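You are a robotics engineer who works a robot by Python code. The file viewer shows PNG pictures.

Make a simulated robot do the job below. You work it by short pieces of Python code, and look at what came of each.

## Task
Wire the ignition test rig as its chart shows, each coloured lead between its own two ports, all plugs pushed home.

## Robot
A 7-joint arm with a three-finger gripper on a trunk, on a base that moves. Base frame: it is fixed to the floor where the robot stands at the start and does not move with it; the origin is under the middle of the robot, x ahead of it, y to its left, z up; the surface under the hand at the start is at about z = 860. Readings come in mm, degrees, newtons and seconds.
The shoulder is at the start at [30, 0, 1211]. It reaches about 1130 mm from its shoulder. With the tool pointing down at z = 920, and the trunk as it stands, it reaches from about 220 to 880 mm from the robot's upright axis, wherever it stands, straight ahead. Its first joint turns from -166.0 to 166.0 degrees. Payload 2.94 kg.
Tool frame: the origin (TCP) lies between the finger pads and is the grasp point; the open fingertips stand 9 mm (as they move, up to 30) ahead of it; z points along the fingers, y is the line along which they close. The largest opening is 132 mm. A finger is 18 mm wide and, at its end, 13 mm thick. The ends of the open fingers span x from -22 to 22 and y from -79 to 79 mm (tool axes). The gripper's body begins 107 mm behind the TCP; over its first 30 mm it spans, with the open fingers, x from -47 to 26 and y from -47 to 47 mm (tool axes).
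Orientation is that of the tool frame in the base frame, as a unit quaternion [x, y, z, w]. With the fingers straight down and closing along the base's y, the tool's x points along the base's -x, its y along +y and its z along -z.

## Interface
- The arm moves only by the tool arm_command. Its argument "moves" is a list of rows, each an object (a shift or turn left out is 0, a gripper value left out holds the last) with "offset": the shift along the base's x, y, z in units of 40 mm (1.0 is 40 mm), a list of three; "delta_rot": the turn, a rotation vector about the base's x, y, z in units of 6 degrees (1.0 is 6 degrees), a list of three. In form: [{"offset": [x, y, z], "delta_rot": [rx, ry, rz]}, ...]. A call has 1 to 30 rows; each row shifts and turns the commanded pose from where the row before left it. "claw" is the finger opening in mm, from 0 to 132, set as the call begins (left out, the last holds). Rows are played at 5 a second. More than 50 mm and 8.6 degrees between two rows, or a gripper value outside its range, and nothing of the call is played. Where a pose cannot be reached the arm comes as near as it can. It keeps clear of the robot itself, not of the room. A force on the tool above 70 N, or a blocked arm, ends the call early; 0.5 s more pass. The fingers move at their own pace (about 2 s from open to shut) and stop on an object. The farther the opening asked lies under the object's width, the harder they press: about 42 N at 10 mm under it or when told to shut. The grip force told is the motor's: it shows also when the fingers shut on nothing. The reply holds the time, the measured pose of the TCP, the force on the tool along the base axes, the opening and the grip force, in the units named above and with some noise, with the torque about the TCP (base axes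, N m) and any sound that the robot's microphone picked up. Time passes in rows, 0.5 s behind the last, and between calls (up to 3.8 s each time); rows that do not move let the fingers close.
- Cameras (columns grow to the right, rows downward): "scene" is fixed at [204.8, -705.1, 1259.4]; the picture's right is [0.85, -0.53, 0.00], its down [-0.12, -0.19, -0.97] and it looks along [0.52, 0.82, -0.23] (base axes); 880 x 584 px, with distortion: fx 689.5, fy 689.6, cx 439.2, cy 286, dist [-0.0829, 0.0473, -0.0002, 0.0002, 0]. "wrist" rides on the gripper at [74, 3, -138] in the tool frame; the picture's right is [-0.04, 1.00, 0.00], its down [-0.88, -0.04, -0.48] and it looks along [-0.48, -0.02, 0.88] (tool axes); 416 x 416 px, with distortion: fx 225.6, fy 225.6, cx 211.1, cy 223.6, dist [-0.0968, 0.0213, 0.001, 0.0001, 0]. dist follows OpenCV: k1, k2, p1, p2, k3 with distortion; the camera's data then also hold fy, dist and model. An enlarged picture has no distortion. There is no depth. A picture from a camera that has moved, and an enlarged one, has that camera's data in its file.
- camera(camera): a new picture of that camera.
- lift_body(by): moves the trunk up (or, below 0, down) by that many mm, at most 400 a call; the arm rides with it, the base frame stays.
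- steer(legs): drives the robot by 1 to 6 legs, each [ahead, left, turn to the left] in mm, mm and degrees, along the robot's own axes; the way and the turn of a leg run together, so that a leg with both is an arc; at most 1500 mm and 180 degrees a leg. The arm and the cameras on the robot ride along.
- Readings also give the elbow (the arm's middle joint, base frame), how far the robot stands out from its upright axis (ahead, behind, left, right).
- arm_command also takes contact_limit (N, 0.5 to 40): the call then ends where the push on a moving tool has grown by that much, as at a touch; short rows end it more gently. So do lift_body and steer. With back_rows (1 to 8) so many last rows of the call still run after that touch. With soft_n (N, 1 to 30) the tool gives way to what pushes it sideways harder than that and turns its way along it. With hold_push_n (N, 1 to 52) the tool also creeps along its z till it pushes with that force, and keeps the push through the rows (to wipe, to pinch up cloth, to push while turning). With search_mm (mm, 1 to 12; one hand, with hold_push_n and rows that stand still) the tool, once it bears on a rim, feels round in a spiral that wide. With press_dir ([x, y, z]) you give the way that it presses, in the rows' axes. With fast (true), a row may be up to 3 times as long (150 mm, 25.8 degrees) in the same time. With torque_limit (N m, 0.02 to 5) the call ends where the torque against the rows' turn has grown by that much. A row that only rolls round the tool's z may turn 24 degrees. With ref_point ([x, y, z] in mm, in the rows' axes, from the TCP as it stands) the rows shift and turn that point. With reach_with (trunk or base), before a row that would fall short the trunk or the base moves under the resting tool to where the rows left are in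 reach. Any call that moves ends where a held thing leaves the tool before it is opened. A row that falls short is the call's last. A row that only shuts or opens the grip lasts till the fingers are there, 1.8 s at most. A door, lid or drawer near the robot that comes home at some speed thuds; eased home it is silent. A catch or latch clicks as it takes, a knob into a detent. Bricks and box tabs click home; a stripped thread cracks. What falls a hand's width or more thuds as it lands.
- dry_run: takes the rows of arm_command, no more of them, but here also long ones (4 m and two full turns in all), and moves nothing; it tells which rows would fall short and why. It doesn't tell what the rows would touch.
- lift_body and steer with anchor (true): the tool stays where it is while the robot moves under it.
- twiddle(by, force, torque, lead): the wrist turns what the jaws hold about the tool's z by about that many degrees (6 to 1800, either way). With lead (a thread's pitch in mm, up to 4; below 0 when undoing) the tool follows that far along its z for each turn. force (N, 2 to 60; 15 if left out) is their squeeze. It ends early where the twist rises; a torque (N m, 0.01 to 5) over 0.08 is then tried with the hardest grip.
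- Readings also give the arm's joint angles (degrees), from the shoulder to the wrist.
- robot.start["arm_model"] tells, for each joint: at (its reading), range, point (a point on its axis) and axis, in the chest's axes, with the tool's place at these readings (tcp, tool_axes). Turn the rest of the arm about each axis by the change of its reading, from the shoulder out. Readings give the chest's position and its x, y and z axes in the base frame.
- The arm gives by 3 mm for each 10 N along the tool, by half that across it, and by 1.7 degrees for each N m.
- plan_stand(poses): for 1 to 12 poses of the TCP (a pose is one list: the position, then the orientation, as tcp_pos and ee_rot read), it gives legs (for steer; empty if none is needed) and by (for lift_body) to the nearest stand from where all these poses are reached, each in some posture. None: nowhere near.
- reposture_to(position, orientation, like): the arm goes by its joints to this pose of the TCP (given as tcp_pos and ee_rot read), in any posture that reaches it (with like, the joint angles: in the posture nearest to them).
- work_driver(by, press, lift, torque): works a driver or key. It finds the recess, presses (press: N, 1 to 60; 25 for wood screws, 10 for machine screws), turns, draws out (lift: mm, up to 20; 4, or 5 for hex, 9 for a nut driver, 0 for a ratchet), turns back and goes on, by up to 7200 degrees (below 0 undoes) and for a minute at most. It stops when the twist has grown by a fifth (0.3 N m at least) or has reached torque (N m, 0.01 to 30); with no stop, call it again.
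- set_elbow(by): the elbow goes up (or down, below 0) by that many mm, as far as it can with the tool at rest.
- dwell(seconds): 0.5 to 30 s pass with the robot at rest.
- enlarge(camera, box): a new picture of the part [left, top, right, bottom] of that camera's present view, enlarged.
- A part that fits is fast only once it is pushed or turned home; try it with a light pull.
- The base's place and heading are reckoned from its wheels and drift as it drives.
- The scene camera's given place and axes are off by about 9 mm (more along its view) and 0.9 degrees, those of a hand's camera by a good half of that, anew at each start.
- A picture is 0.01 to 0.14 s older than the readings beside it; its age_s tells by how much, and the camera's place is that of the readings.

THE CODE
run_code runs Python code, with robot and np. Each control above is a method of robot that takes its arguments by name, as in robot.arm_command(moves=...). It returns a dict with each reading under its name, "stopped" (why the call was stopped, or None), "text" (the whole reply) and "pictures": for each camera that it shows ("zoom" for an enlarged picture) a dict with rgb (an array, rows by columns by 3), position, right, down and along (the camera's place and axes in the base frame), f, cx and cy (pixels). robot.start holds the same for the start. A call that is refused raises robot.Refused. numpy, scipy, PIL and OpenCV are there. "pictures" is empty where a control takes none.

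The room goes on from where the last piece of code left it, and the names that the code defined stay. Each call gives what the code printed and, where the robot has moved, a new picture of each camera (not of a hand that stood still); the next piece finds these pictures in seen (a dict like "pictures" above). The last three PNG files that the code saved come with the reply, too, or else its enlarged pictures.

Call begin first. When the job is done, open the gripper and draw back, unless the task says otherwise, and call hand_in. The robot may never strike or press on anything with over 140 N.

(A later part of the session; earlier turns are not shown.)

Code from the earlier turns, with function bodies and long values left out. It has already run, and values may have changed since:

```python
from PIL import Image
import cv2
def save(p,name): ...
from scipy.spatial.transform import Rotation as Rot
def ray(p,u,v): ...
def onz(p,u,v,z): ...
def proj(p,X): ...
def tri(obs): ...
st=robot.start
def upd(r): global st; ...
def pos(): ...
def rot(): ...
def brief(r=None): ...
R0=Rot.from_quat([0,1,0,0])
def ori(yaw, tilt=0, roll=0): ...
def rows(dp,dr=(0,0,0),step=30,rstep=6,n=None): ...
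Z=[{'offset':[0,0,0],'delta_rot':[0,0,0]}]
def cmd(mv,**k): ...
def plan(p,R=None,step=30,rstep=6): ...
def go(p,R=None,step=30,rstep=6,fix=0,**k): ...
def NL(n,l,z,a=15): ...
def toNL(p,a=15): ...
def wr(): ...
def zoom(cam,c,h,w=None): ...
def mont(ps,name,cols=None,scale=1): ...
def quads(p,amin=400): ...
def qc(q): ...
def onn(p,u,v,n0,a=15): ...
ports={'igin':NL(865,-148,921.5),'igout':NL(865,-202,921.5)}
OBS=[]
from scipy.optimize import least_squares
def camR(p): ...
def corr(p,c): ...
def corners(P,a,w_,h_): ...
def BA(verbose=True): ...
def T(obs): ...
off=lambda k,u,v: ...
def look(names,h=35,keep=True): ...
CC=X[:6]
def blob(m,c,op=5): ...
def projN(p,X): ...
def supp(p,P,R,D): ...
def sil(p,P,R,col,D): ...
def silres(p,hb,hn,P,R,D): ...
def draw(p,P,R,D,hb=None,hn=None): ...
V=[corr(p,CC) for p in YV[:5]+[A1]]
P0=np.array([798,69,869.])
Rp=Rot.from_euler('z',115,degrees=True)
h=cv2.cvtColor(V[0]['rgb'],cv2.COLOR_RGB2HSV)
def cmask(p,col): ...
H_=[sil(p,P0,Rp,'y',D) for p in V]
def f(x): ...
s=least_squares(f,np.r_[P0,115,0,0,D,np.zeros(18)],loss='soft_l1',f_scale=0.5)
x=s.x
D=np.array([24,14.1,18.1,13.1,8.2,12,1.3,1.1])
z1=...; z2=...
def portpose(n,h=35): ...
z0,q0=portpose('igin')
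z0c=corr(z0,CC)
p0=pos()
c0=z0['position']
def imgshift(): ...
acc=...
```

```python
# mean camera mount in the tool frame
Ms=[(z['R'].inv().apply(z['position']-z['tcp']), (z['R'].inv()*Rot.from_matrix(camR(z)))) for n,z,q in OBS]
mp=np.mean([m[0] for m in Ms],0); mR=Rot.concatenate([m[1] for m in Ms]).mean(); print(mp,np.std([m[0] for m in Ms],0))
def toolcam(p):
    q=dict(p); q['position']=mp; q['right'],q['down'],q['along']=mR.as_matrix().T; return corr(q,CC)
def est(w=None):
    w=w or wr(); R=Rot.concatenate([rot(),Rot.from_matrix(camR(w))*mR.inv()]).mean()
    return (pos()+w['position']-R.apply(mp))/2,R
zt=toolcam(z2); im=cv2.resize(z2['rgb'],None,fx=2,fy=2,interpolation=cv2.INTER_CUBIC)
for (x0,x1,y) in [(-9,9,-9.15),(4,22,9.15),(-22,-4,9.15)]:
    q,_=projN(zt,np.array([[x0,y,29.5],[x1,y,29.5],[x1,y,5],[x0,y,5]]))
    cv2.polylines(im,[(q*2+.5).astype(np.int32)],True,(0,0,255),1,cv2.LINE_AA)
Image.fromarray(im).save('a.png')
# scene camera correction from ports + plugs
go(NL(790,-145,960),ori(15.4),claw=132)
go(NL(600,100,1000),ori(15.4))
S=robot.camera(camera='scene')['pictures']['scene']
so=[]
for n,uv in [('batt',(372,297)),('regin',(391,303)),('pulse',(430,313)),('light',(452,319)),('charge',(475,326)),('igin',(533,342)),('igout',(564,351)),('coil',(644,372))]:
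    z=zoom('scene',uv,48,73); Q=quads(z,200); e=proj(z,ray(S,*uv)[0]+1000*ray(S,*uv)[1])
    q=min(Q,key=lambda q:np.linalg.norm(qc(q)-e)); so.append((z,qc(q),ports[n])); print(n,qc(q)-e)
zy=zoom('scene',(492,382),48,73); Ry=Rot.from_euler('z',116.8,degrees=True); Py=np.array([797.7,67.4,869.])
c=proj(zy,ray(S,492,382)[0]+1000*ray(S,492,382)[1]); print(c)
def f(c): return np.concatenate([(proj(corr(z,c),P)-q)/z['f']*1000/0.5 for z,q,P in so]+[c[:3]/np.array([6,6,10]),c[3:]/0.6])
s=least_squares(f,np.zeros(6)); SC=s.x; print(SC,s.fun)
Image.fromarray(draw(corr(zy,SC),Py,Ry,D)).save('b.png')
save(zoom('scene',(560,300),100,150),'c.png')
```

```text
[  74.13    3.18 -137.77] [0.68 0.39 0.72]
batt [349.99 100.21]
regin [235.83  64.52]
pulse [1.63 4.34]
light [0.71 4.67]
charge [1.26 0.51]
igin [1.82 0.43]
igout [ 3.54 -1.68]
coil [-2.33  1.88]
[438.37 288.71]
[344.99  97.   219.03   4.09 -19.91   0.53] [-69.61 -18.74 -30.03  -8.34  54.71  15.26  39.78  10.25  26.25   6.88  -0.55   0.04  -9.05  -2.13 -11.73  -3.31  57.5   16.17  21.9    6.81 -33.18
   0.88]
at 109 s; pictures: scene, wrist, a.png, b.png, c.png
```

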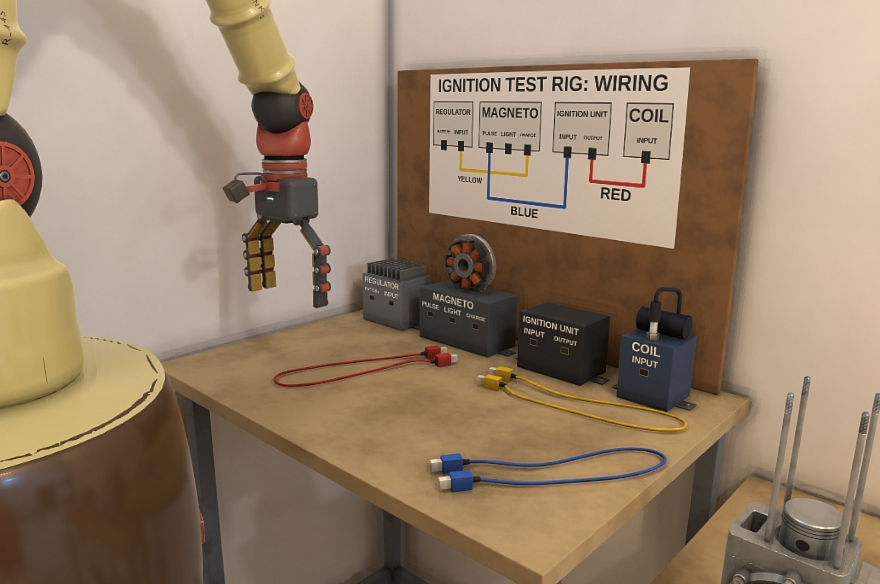

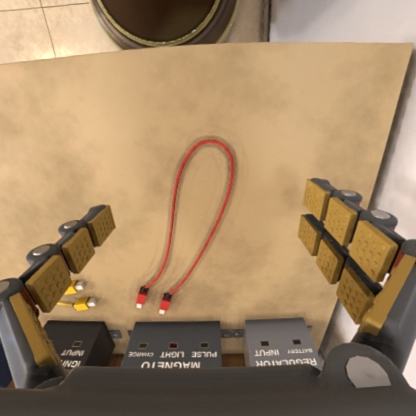

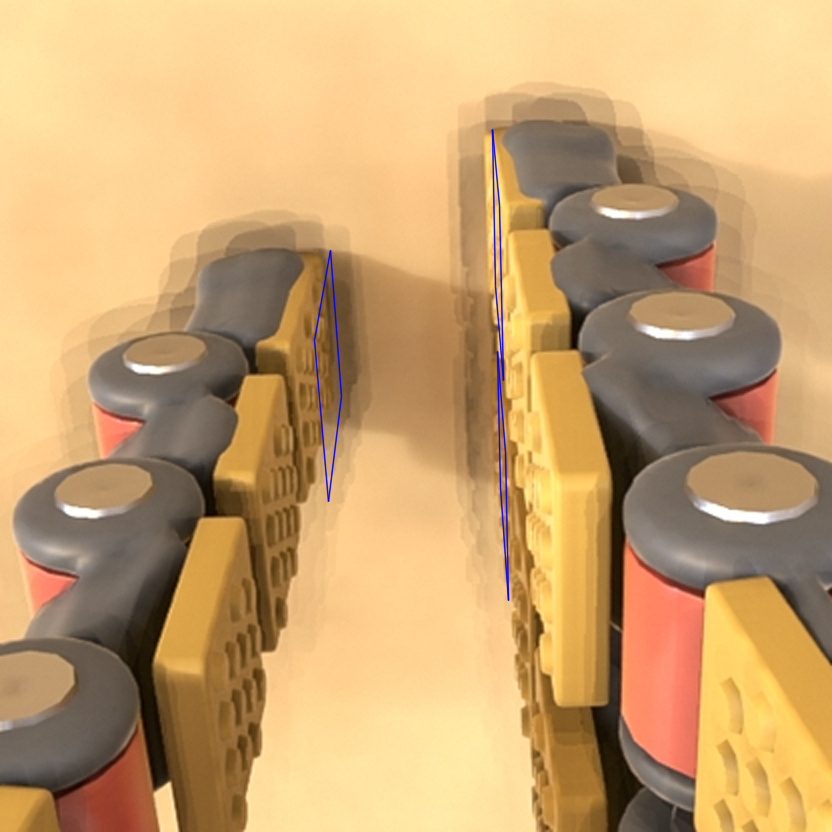

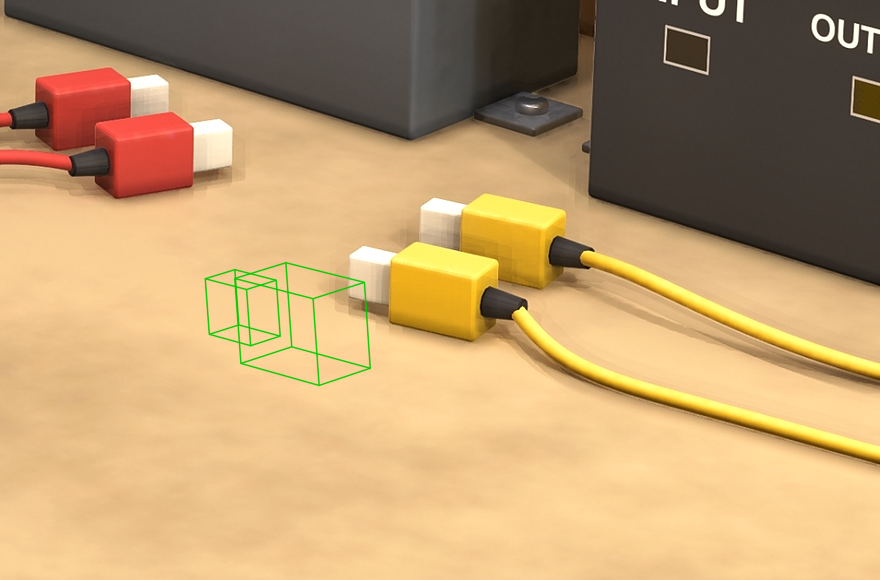

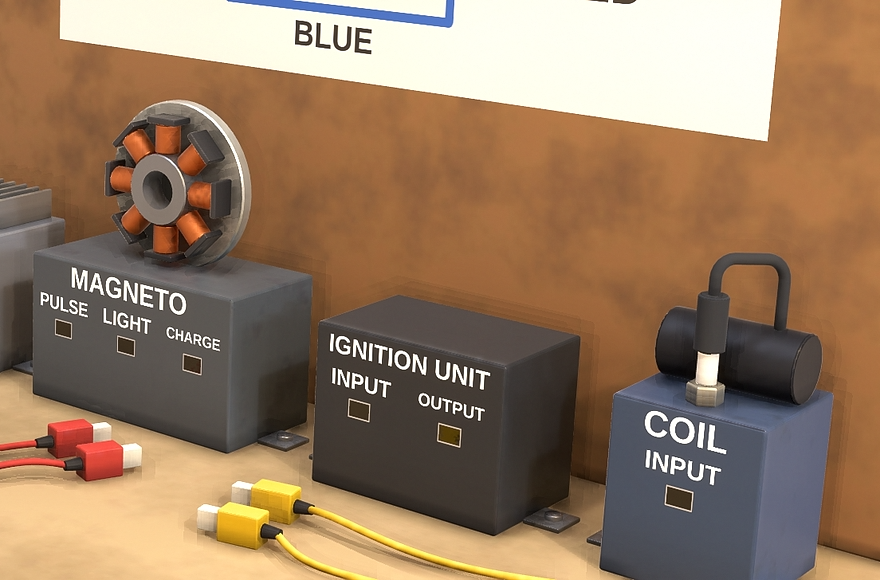

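```python
zc_=zoom('scene',(560,300),100,150)
so2=so[2:]
hb=blob(cmask(zy,'y'),(440,295)); hn=blob(cmask(zy,'w'),(368,275))
def f(c): return np.concatenate([(proj(corr(z,c),P)-q)/z['f']*1000/0.5 for z,q,P in so2]+[c[:3]/np.array([6,6,10]),c[3:]/0.6,silres(corr(zy,c),hb,None,Py,Ry,D)/2])
s=least_squares(f,np.zeros(6),loss='soft_l1'); SC=s.x; print(SC,s.fun[:18])
Image.fromarray(draw(corr(zy,SC),Py,Ry,D,hb,hn)).save('b.png')
def onl(p,u,v,l0,a=15):
    o,d=ray(p,u,v); nn=NL(0,1,0,a); return o+d*(l0-o@nn)/(d@nn)
zc=corr(zc_,SC)
for n,uv,l in [('hub',(157,188),26),('top pole',(160,118),26),('disc top',(188,100),26),('boot top',(712,294),-334),('HT top',(745,254),-334),('boot front',(697,310),-334)]:
    print(n,toNL(onl(zc,*uv,l)))
print(toNL(onn(zc,232,297,883)),toNL(onn(zc,497,367,884.5)),toNL(onn(zc,768,432,885)))
```

```text
[-8.7   2.2  -0.05 -0.89  0.76 -1.04] [-0.03  0.36  0.31 -0.46  0.64 -0.14  0.29 -0.07  0.29 -0.12  0.65 -0.75 -1.45  0.37 -0.   -1.48  1.27 -1.74]
hub [ 907.77   26.   1005.33]
top pole [ 908.62   26.   1048.32]
disc top [ 934.71   26.   1056.37]
boot top [ 899.38 -334.   1011.77]
HT top [ 933.04 -334.   1025.99]
boot front [ 884.31 -334.   1006.64]
[883.   -53.73 957.33] [ 884.5  -228.28  954.1 ] [ 885.   -374.66  954.87]
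at 109 s; pictures: b.png
```

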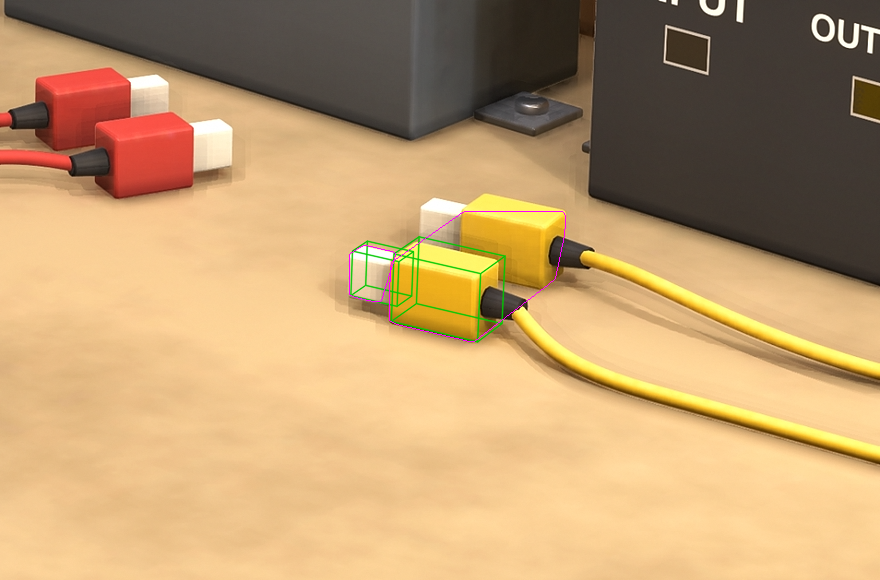

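```python
def hd(a): a=np.radians(a); return np.array([np.cos(a),np.sin(a),0])
UP=np.array([0,0,1.])
def plugR(yaw,flat,pitch=0): return Rot.from_euler('ZYX',[yaw,pitch,90 if flat else 0],degrees=True)
def fitplug(col,P,yaw,name='a.png',h=35):
    w=wr(); z=zoom('wrist',proj(corr(w,CC),P),h); p,R=est(w)
    zc=corr(z,CC); hb,hn=sil(zc,np.array(P,float),plugR(yaw,0),col,D); best=None
    for flat in (0,1):
        def f(x): return np.r_[silres(zc,hb,hn,x[:3],plugR(x[3],flat),D),(x[2]-(867 if flat else 869))*0.7]
        s=least_squares(f,np.r_[P[:2],868,yaw],loss='soft_l1',f_scale=.3)
        print('  flat' if flat else '  edge',s.x,'cost %.2f'%s.cost)
        if best is None or s.cost<best[0]: best=(s.cost,s.x,flat)
    _,x,flat=best
    im=draw(zc,x[:3],plugR(x[3],flat),D,hb,hn)
    if name: mont([im],name,1,1.5)
    return x[:3],x[3],flat
def gof(p,R=None,tol=0.8,n=3,**k):
    r=go(p,R,**k)
    if r['stopped']: return r
    k.pop('claw',None)
    for i in range(n):
        e,Re=est(); d=np.array(p)-e; dr=np.zeros(3) if R is None else np.degrees((R*Re.inv()).as_rotvec())
        if np.linalg.norm(d)<tol*1.5 and np.linalg.norm(dr)<0.6: break
        r=cmd(rows(d*0.85,dr)+Z,**k)
    return r
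Py=np.array([797.7,67.4,869]);yy=116.8
go(Py+hd(yy+90)*19+UP*75,ori(yy),claw=60)
gof(Py+hd(yy+90)*19+UP*52,ori(yy)); brief()
Py,yy,fl=fitplug('y',Py,yy)
```

```text
t 114.2 pos [781.4, 58.0, 920.7] q [0.853, -0.522, 0.0, -0.001] F [-0.3, 0.2, 1.0] T [-0.01, 0.02, -0.03] gap 60.2 0.0 stop None J [-7.6, 29.0, 29.7, 82.6, 0.1, 38.3, -110.0]
  edge [799.76  69.09 868.85 116.88] cost 1.19
  flat [799.06  72.28 861.9  115.87] cost 13.53
at 114 s; pictures: scene, wrist, a.png
```

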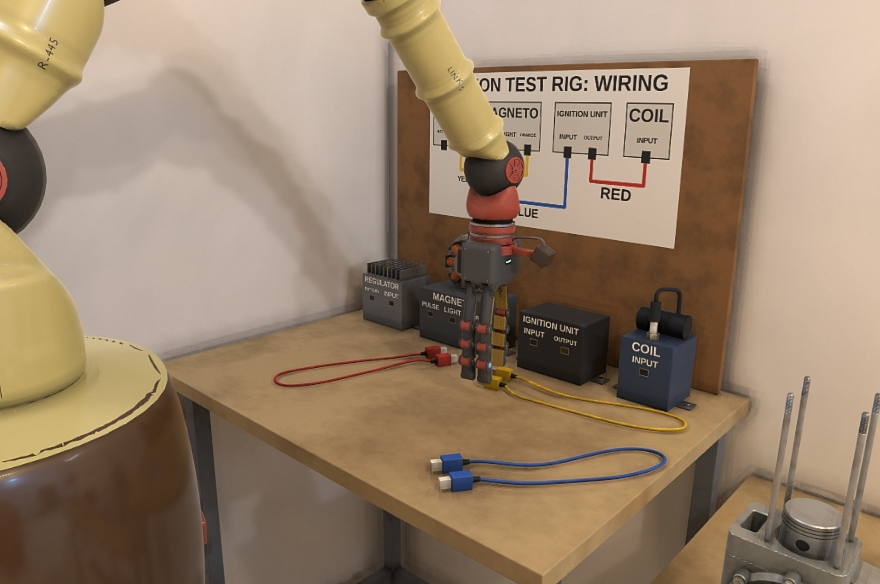

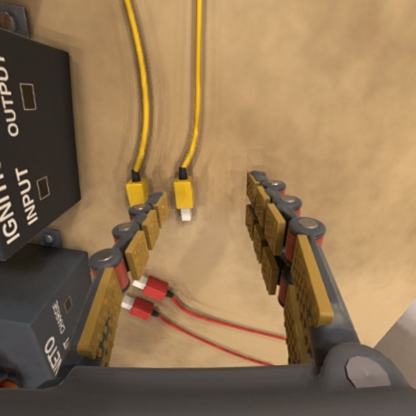

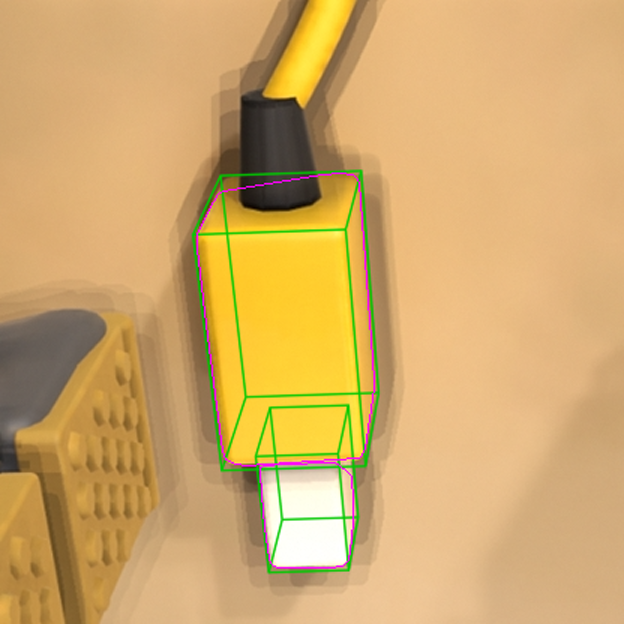

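```python
zcal=[(zoom('wrist',proj(corr(wr(),CC),Py),35),'y',Py.copy(),yy)]
def tip(P,yaw,tyaw,side,gap=60,h=12,pic=True):
    # side=+1: thumb pushes along tool +y; side=-1: the pair pushes along tool -y
    u=hd(tyaw+90)*side
    p=np.array([P[0],P[1],860+h+30.4])+u*(gap/2-11)
    gof(p+UP*12,ori(tyaw)); r=go(p,contact_limit=4); brief()
    if r['stopped']: return
    gof(p,ori(tyaw))
    rr=np.hypot(14,h); a0=np.arctan2(h,14); pts=[np.zeros(3),u*2,u*4]
    for t in np.radians(np.linspace(7,56,8)): pts.append(u*(4+14-rr*np.cos(a0+t))+UP*(rr*np.sin(a0+t)-h))
    pts.append(pts[-1]+u*3)
    mv=sum([rows(b-a) for a,b in zip(pts,pts[1:])],[])
    cmd(mv+Z*2,contact_limit=6); brief()
    z=zoom('wrist',proj(corr(wr(),CC),P+u*12),45) if pic else None
    cmd(rows(UP*16,n=3)+Z*2)
    return z
z=tip(Py,yy,yy,1)
Py2,yy2,fl=fitplug('y',Py+hd(yy+90)*16,yy)
mont([z],'b.png',1,1.5)
```

```text
t 116.8 pos [781.7, 61.2, 903.4] q [0.854, -0.521, 0.0, -0.002] F [-0.4, 0.0, 0.1] T [0.0, -0.01, 0.04] gap 60.2 0.1 stop None J [-7.7, 30.7, 30.2, 81.7, 0.5, 37.0, -110.2]
t 121.2 pos [762.8, 49.9, 906.7] q [0.852, -0.523, -0.001, 0.001] F [-0.2, 0.5, 0.6] T [0.0, 0.0, 0.04] gap 60.2 0.0 stop None J [-7.0, 28.0, 31.3, 84.8, 0.0, 35.7, -110.2]
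  edge [792.22  64.99 871.62 124.26] cost 18.81
  flat [792.92  67.5  867.91 124.  ] cost 22.14
at 122 s; pictures: scene, wrist, a.png, b.png
```

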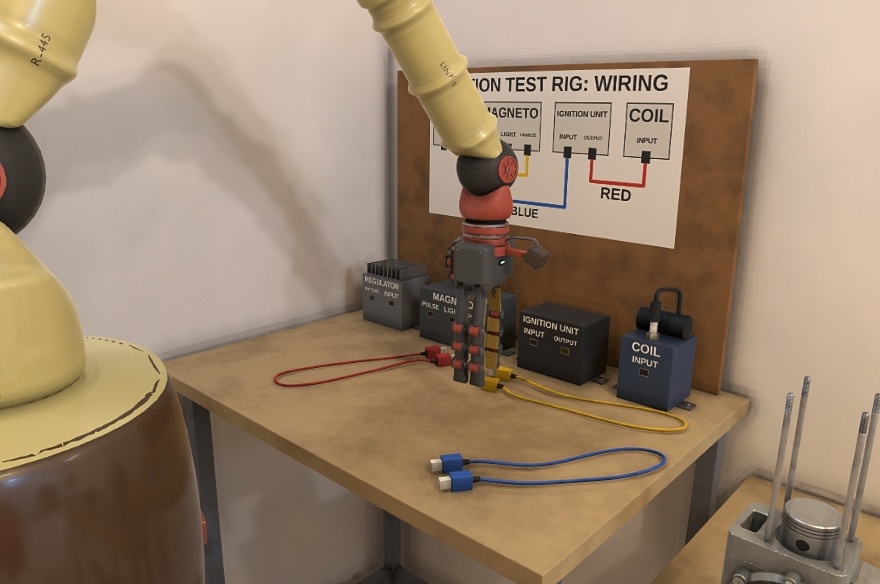

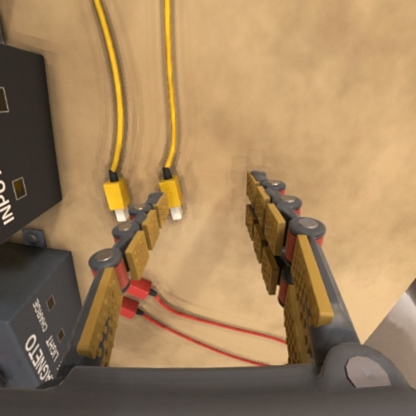

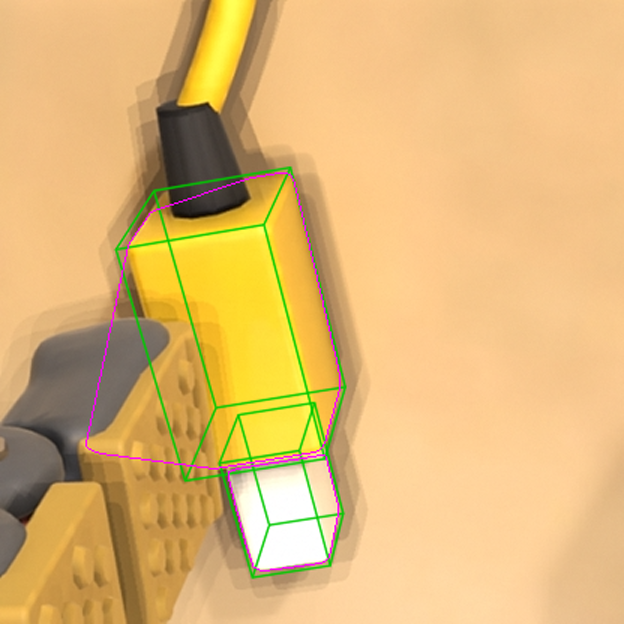

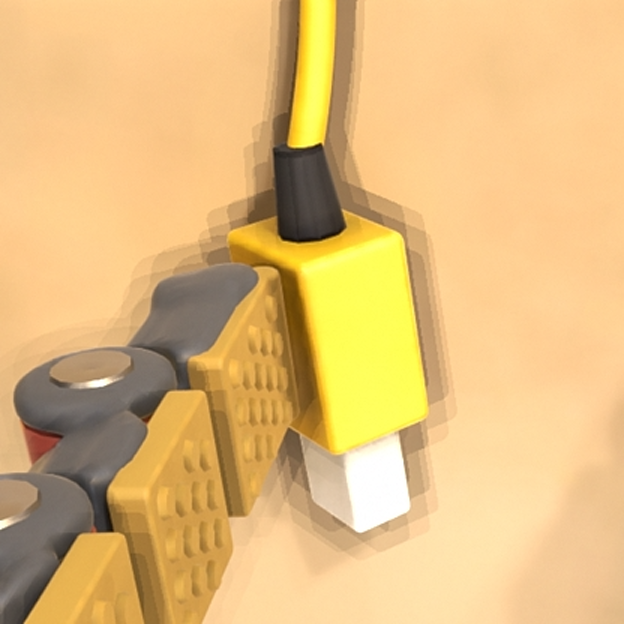

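```python
def hover(P,yaw,gap=60,dz=22):
    return gof(np.array([P[0],P[1],890+dz]),ori(yaw),claw=gap)
def tip(P,tyaw,side,gap=60,h=13.5,h2=17,L=34):
    u=hd(tyaw+90)*side
    p=np.array([P[0],P[1],860+h+30.4])+u*(gap/2-11)
    gof(p+UP*10,ori(tyaw)); r=go(p,contact_limit=4); brief()
    if r['stopped']: return
    gof(p,ori(tyaw))
    mv=rows(u*4,n=2)+rows(u*10+UP*(h2-h),n=5)+rows(u*(L-14),n=int((L-14)/2))
    cmd(mv+Z*2,contact_limit=6); brief()
    z=zoom('wrist',proj(corr(wr(),CC),P+u*20),45)
    cmd(rows(UP*12,n=3)+Z*2)
    return z
hover(Py2,124,dz=28)
Py,yy,fl=fitplug('y',Py2,124)
z=tip(Py,yy,1)
hover(Py+hd(yy+90)*22,yy,dz=28)
Py2,yy2,fl=fitplug('y',Py+hd(yy+90)*22,yy,h=45)
mont([z],'b.png',1,1.5)
```

```text
edge [789.19  66.12 869.02 123.31] cost 2.34
  flat [787.21  68.86 861.99 122.83] cost 15.23
t 127.6 pos [774.9, 55.8, 902.4] q [0.88, -0.475, 0.001, 0.0] F [-0.6, 0.0, -0.7] T [0.02, 0.02, 0.0] gap 60.2 0.1 stop None J [-7.4, 29.6, 30.8, 82.9, 0.1, 36.4, -116.3]
t 132.1 pos [744.7, 37.0, 908.1] q [0.88, -0.475, 0.001, 0.0] F [-0.2, -0.1, 0.6] T [-0.02, 0.01, 0.04] gap 60.2 0.0 stop None J [-6.0, 25.5, 32.6, 87.6, 0.1, 34.0, -117.8]
  edge [778.66  59.56 869.21 131.69] cost 2.05
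  flat [776.85  63.22 860.5  130.53] cost 13.50
at 135 s; pictures: scene, wrist, a.png, b.png
```

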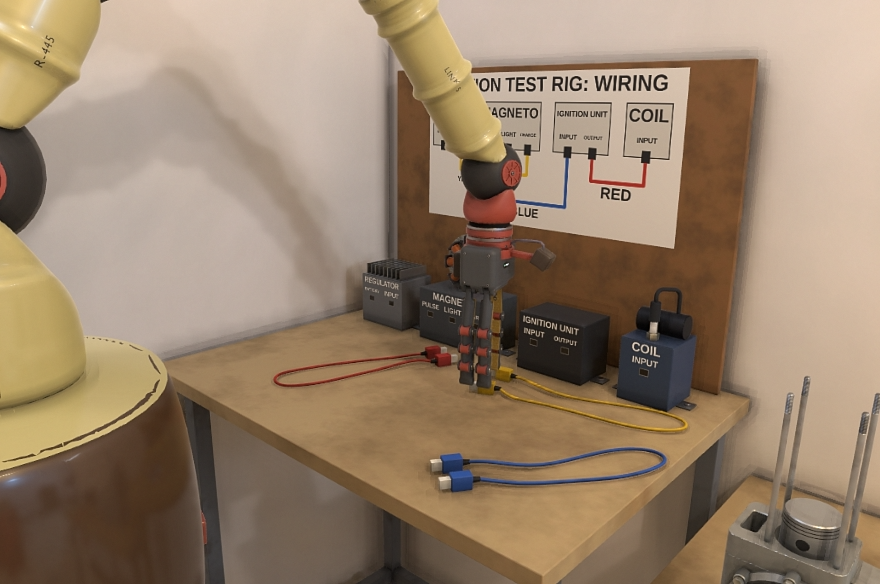

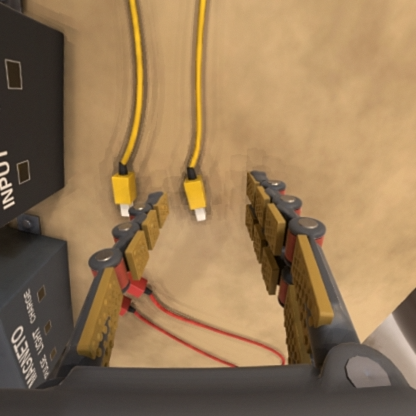

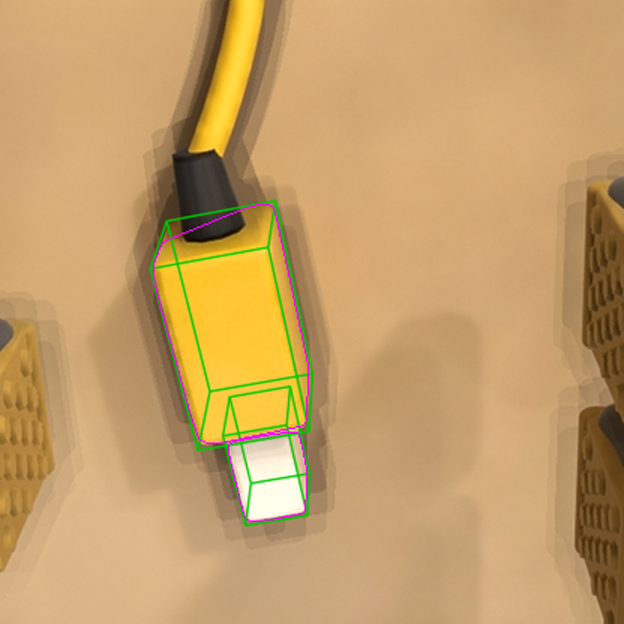

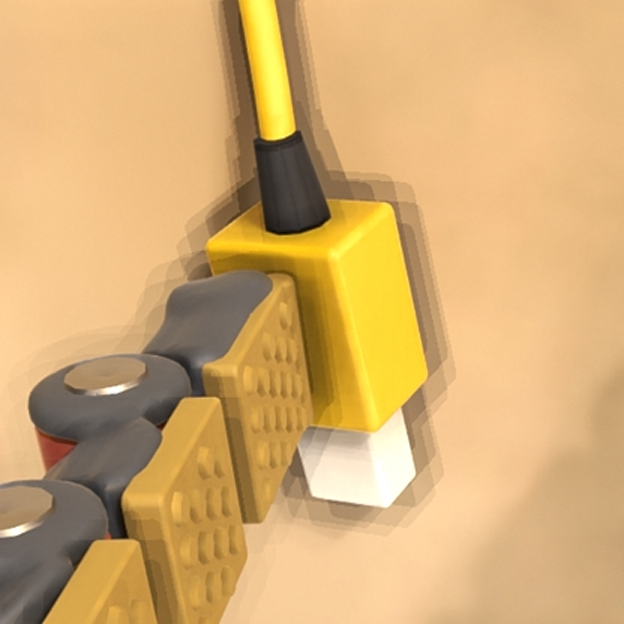

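```python
def tip(P,tyaw,side,gap=60,h=13.5,h2=17,L=28):
    u=hd(tyaw+90)*side
    p=np.array([P[0],P[1],860+h+30.4])+u*(gap/2-11)
    gof(p+UP*10,ori(tyaw)); r=go(p,contact_limit=4)
    if r['stopped']: return
    gof(p,ori(tyaw))
    mv=rows(u*4,n=2)+rows(u*10+UP*(h2-h),n=5)+rows(u*(L-14),n=int((L-14)/2))
    cmd(mv+Z*2,contact_limit=6); brief()
    zs=[zoom('wrist',proj(corr(wr(),CC),P+u*20),45)]
    cmd(rows(u*7-UP*5,n=10)+Z*2,contact_limit=3); brief()
    zs.append(zoom('wrist',proj(corr(wr(),CC),P+u*20),45))
    upd(robot.dwell(seconds=3))
    cmd(rows(UP*3,n=6)+Z*3)
    zs.append(zoom('wrist',proj(corr(wr(),CC),P+u*20),45))
    cmd(rows(UP*12,n=6)+Z*2)
    zs.append(zoom('wrist',proj(corr(wr(),CC),P+u*20),45))
    return zs
Py,yy=Py2,yy2
zs=tip(Py,yy,1)
hover(Py+hd(yy+90)*22,yy,dz=28)
Py2,yy2,fl=fitplug('y',Py+hd(yy+90)*22,yy,h=45)
mont(zs,'b.png',2)
```

```text
t 144.3 pos [744.2, 28.6, 906.9] q [0.912, -0.41, 0.003, -0.002] F [-0.7, 1.0, 0.5] T [-0.01, 0.0, -0.01] gap 60.2 0.0 stop None J [-5.1, 25.1, 33.0, 88.0, 0.0, 33.2, -126.9]
t 146.3 pos [741.6, 25.4, 907.0] q [0.913, -0.409, 0.003, -0.002] F [-0.7, 0.1, -0.1] T [0.04, 0.03, 0.01] gap 60.2 0.1 stop stopped in row 7: the force on the tool changed by as much as was asked; the commanded pose now lies on the row's line, as far along as the tool got J [-4.8, 24.7, 33.2, 88.5, 0.1, 32.9, -127.2]
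  edge [774.76  58.04 868.93 132.84] cost 2.79
  flat [772.6   61.76 860.14 131.92] cost 14.73
at 154 s; pictures: scene, wrist, a.png, b.png
```

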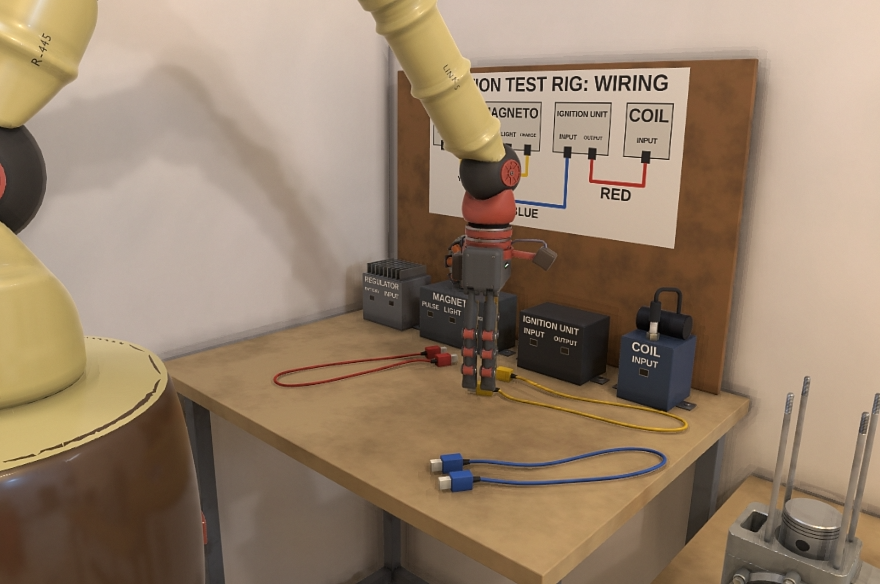

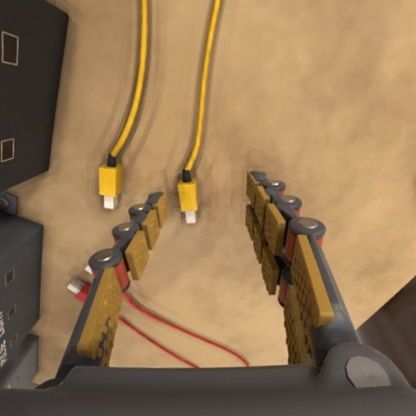

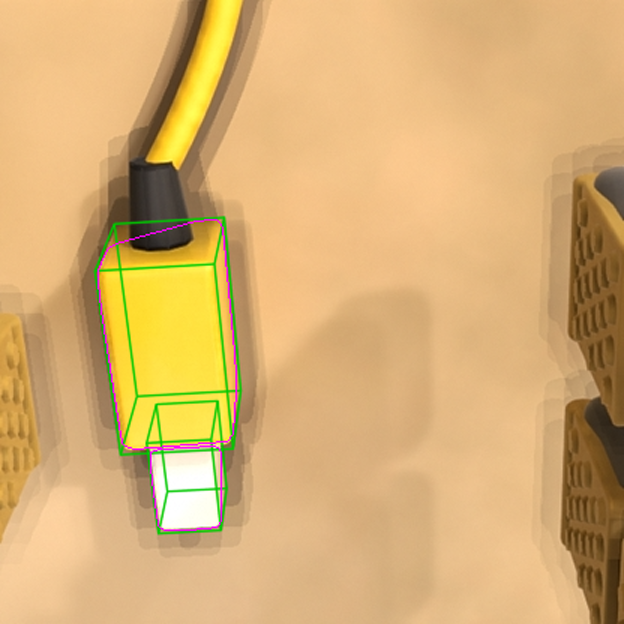

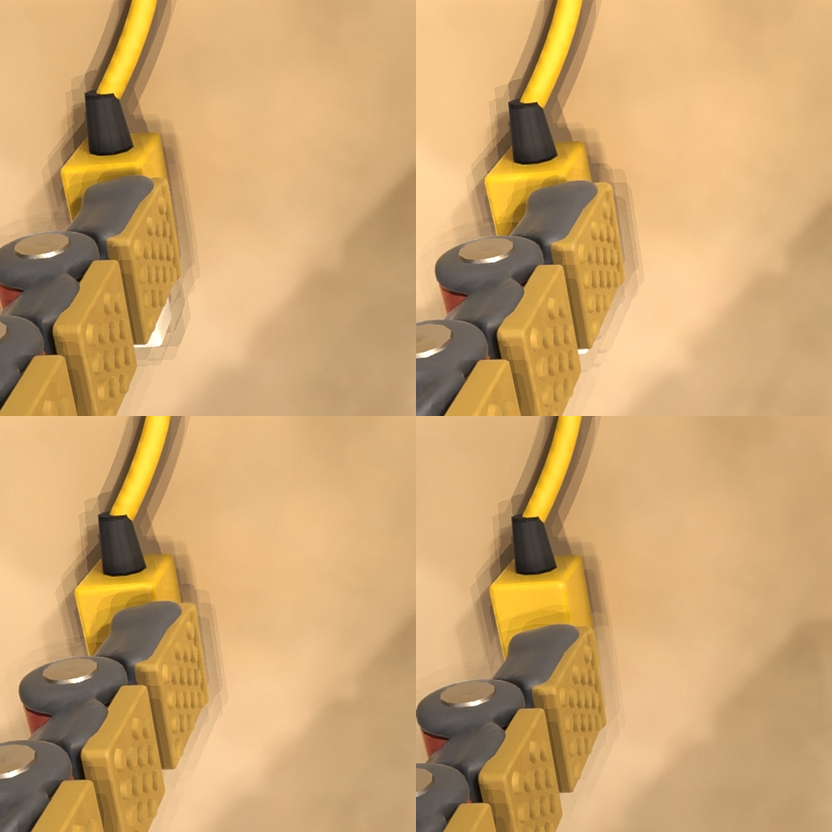

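```python
def grasp(col,P,yaw,fwd=4,tiph=6,gap=32,claw=4,fit=True):
    # fwd: how far the plug's body centre lies ahead of the TCP
    tg=lambda z: np.array([P[0],P[1],889.5+z])-hd(yaw)*fwd
    gof(tg(24),ori(yaw),claw=gap)
    if fit:
        P,yaw,fl=fitplug(col,P,yaw,name='g.png')
        gof(tg(22),ori(yaw))
    r=go(tg(tiph),contact_limit=4)
    if r['stopped']: brief(); return
    gof(tg(tiph),ori(yaw)); brief()
    cmd(Z*8,claw=claw); brief()
    return P,yaw
def inhand(col,x0,name='h.png',h=35):
    # plug pose in the tool frame from one wrist zoom
    w=wr(); wt=toolcam(w); z=zoom('wrist',proj(wt,x0[0]),h); zt=toolcam(z)
    return z,zt
Py,yy=Py2,yy2
grasp('y',Py,yy)
cmd(rows(UP*30,n=6)+Z*2); brief()
w=wr(); z=zoom('wrist',(208,205),35); mont([z],'a.png',1,2)
S=corr(robot.camera(camera='scene')['pictures']['scene'],SC); save(zoom('scene',proj(S,pos()-UP*25),48,73),'b.png')
```

```text
edge [774.24  56.65 868.47 132.57] cost 2.94
  flat [771.23  59.47 860.3  131.75] cost 15.53
t 157.8 pos [776.7, 54.2, 894.6] q [0.916, -0.401, 0.002, 0.003] F [0.0, -0.4, -0.1] T [-0.01, 0.0, -0.01] gap 32.2 0.1 stop None J [-7.5, 30.4, 31.2, 82.1, -0.5, 35.9, -125.1]
t 160.6 pos [776.4, 54.3, 895.5] q [0.916, -0.401, 0.002, 0.003] F [-0.9, 0.1, 0.1] T [-0.02, 0.01, 0.02] gap 13.9 37.6 stop None J [-7.4, 30.4, 31.2, 82.1, -0.6, 36.0, -125.1]
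t 162.3 pos [776.6, 53.4, 923.9] q [0.916, -0.401, 0.002, 0.004] F [-0.8, 0.4, -0.9] T [-0.03, -0.02, 0.01] gap 13.9 37.0 stop None J [-7.4, 27.9, 30.3, 83.1, -0.5, 38.4, -125.1]
at 162 s; pictures: scene, wrist, g.png, a.png, b.png
```

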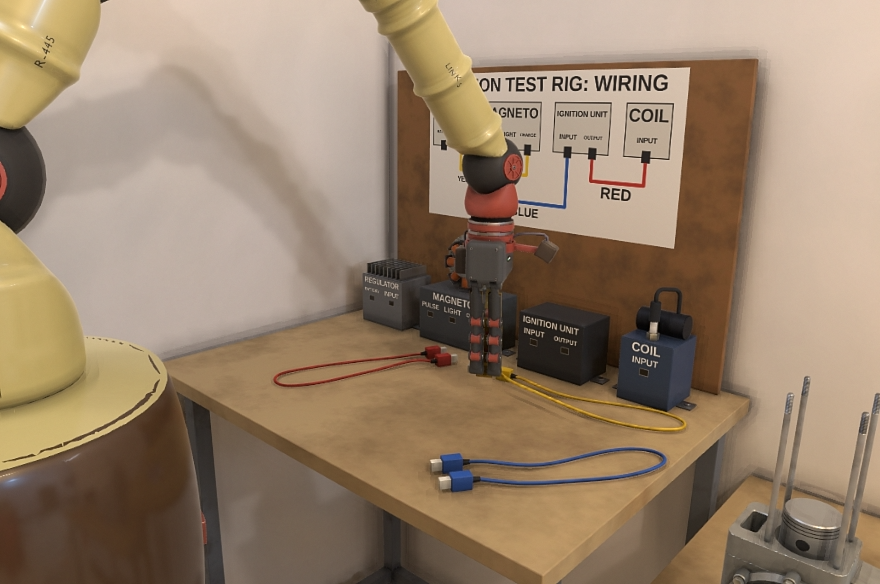

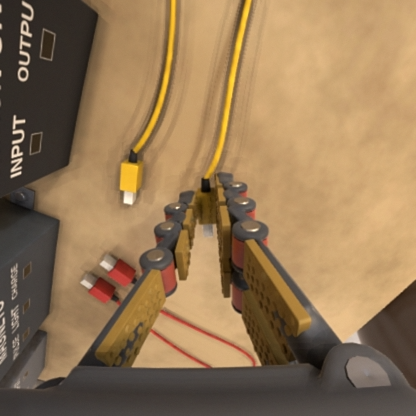

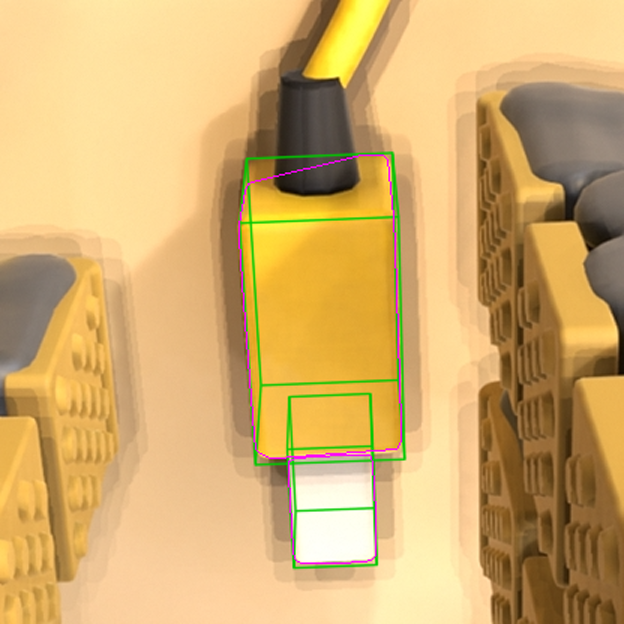

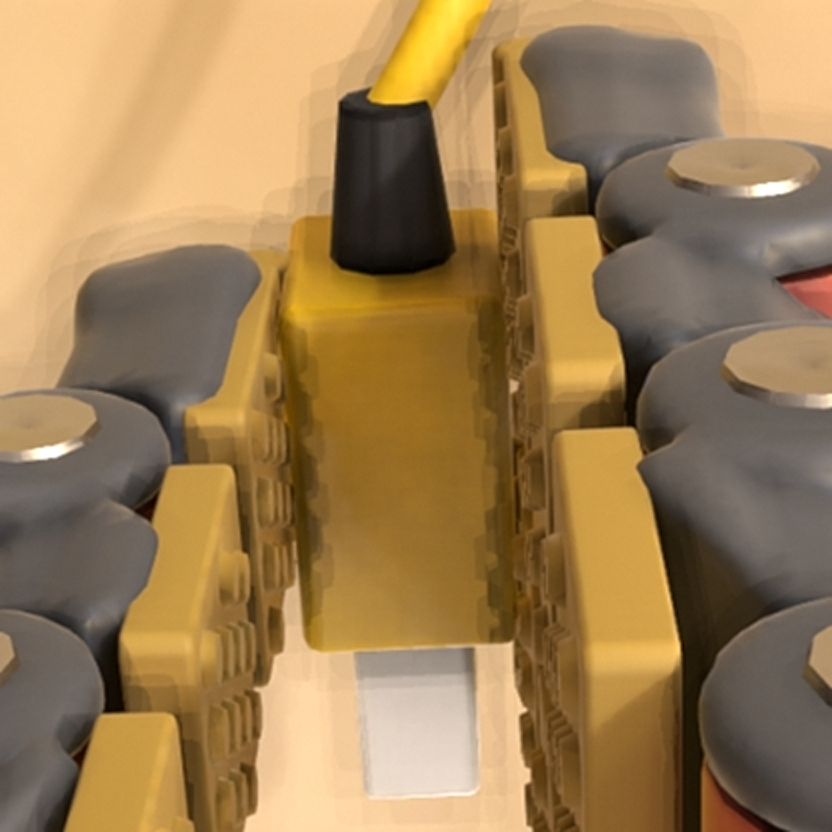

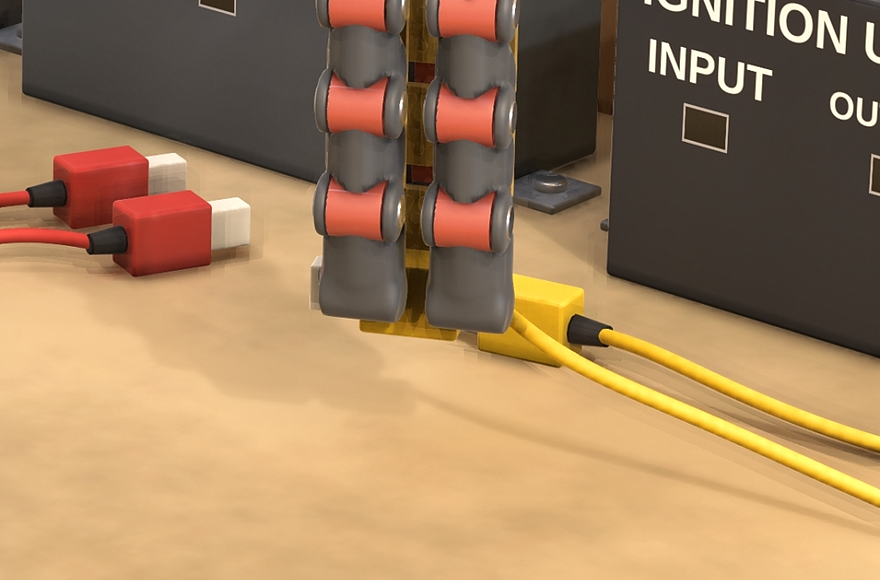

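```python
def ihR(flat): # plug frame in tool frame: plug x = -tool x
    return R0.inv()*plugR(0,flat)
IH=np.array([-4,0,26.]); IHR=ihR(0)
zt=toolcam(z); im1=draw(zt,IH,IHR,D)
A=15.4
def tcp_for(port,gapn,R,IH,IHR):
    tipl=IH+IHR.apply([25.1,0,0])
    return ports[port]-hd(A)*gapn-R.apply(tipl)
go(pos()+UP*25)
p=tcp_for('charge',45,ori(A),IH,IHR)
go(p+UP*15,ori(A),step=15,rstep=5); brief()
gof(tcp_for('charge',14,ori(A),IH,IHR),ori(A)); brief()
def both(port,IH,IHR,h=35):
    w=wr(); z=zoom('wrist',proj(toolcam(w),IH+IHR.apply([15,0,0])),h)
    S=corr(robot.camera(camera='scene')['pictures']['scene'],SC); zs=zoom('scene',proj(S,ports[port]-hd(A)*20),48,73)
    return z,zs
z,zs=both('charge',IH,IHR)
mont([im1,draw(toolcam(z),IH,IHR,D)],'a.png',2,1.5); save(zs,'b.png')
```

```text
t 168.5 pos [785.9, 184.9, 948.8] q [-0.131, 0.991, -0.003, -0.001] F [-0.6, 1.1, 0.1] T [0.0, 0.0, 0.01] gap 13.9 37.3 stop None J [-18.7, 30.9, 27.3, 77.4, -0.3, 44.3, 3.5]
t 170.7 pos [817.9, 192.2, 937.5] q [-0.132, 0.991, 0.0, 0.0] F [-0.7, 0.6, 0.0] T [-0.01, -0.01, -0.01] gap 13.9 37.0 stop None J [-18.4, 36.2, 25.4, 71.7, 0.0, 46.4, 2.9]
at 171 s; pictures: scene, wrist, a.png, b.png
```

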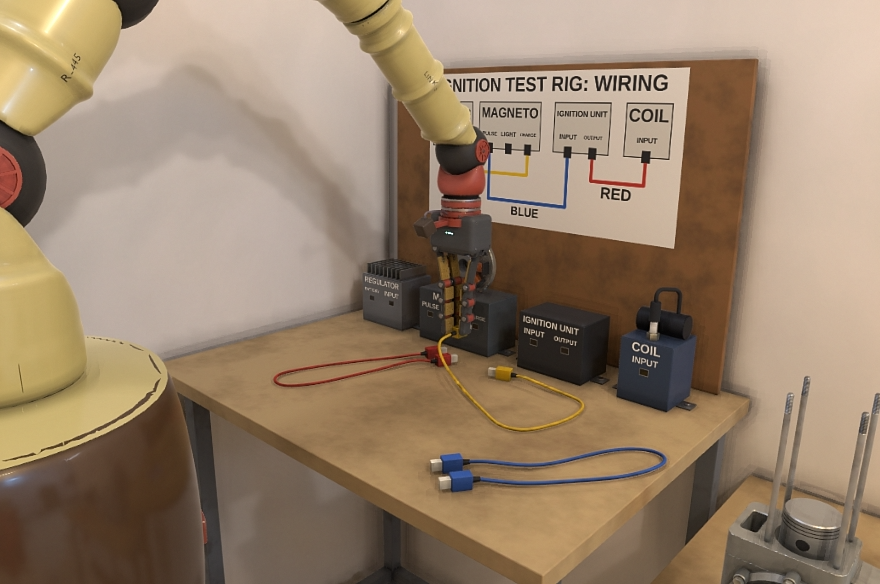

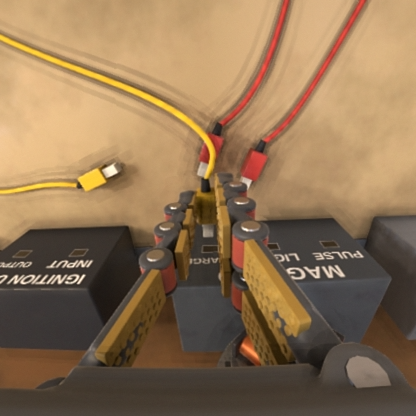

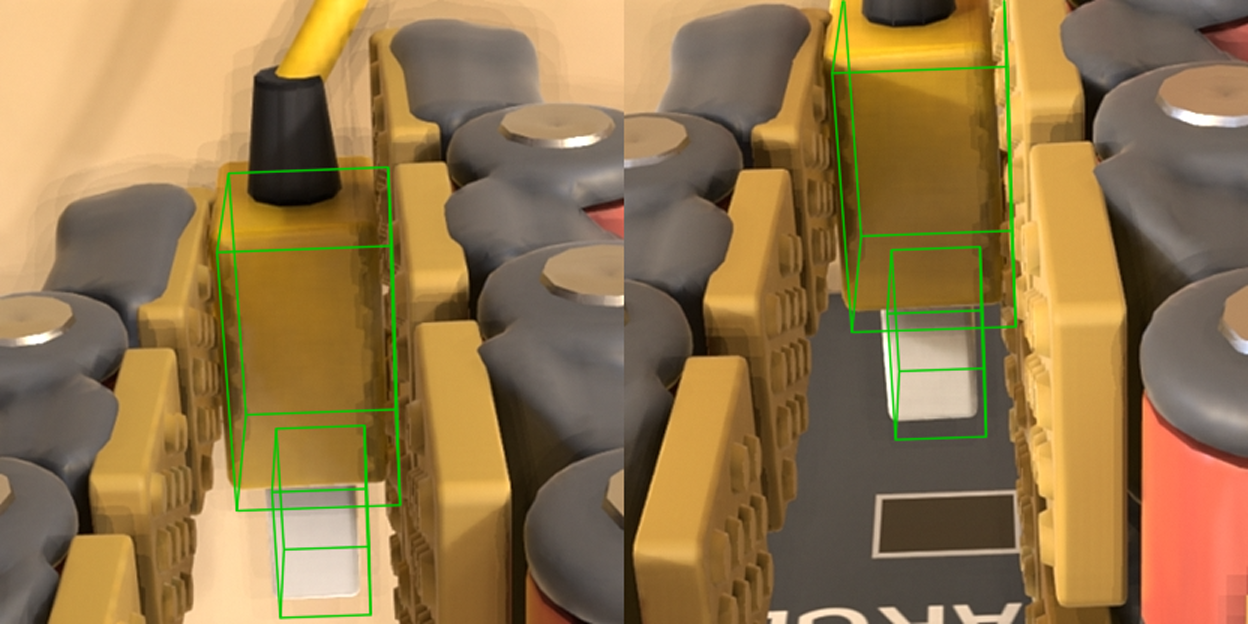

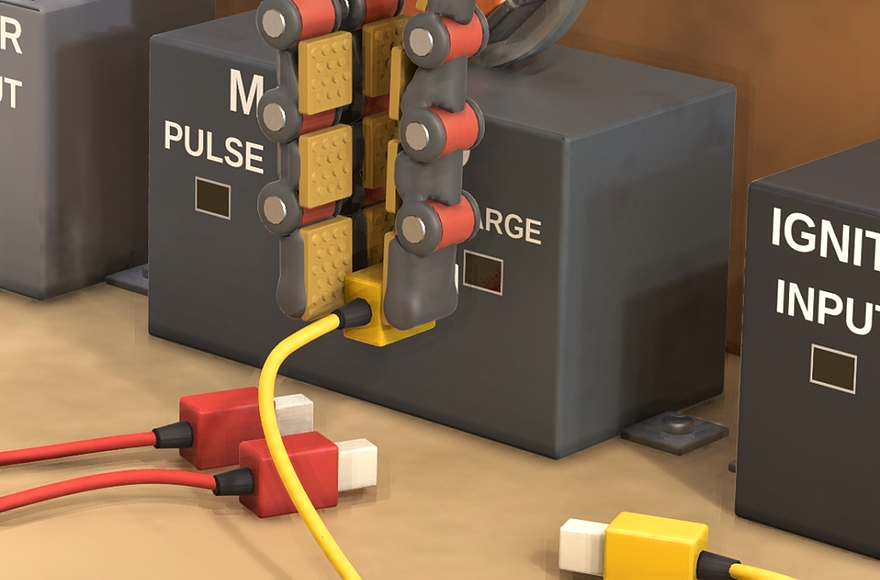

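```python
IH=np.array([-3.2,-0.7,27.])
cmd(rows(hd(A+90)*1.3)+Z)
r=cmd(rows(hd(A)*20,n=20),contact_limit=3); brief(); print(toNL(est()[0]))
z,zs=both('charge',IH,IHR)
mont([z,draw(toolcam(z),IH,IHR,D)],'a.png',2,1.5); save(zs,'b.png')
```

```text
t 175.8 pos [833.8, 198.0, 936.3] q [-0.132, 0.991, 0.0, -0.001] F [-2.6, -1.0, 0.1] T [0.0, 0.03, 0.02] gap 13.9 37.4 stop stopped in row 20: the force on the tool changed by as much as was asked; the commanded pose now lies on the row's line, as far along as the tool got J [-18.5, 38.8, 24.0, 68.5, 0.0, 48.4, 3.0]
[856.69 -23.49 937.01]
at 176 s; pictures: scene, wrist, a.png, b.png
```

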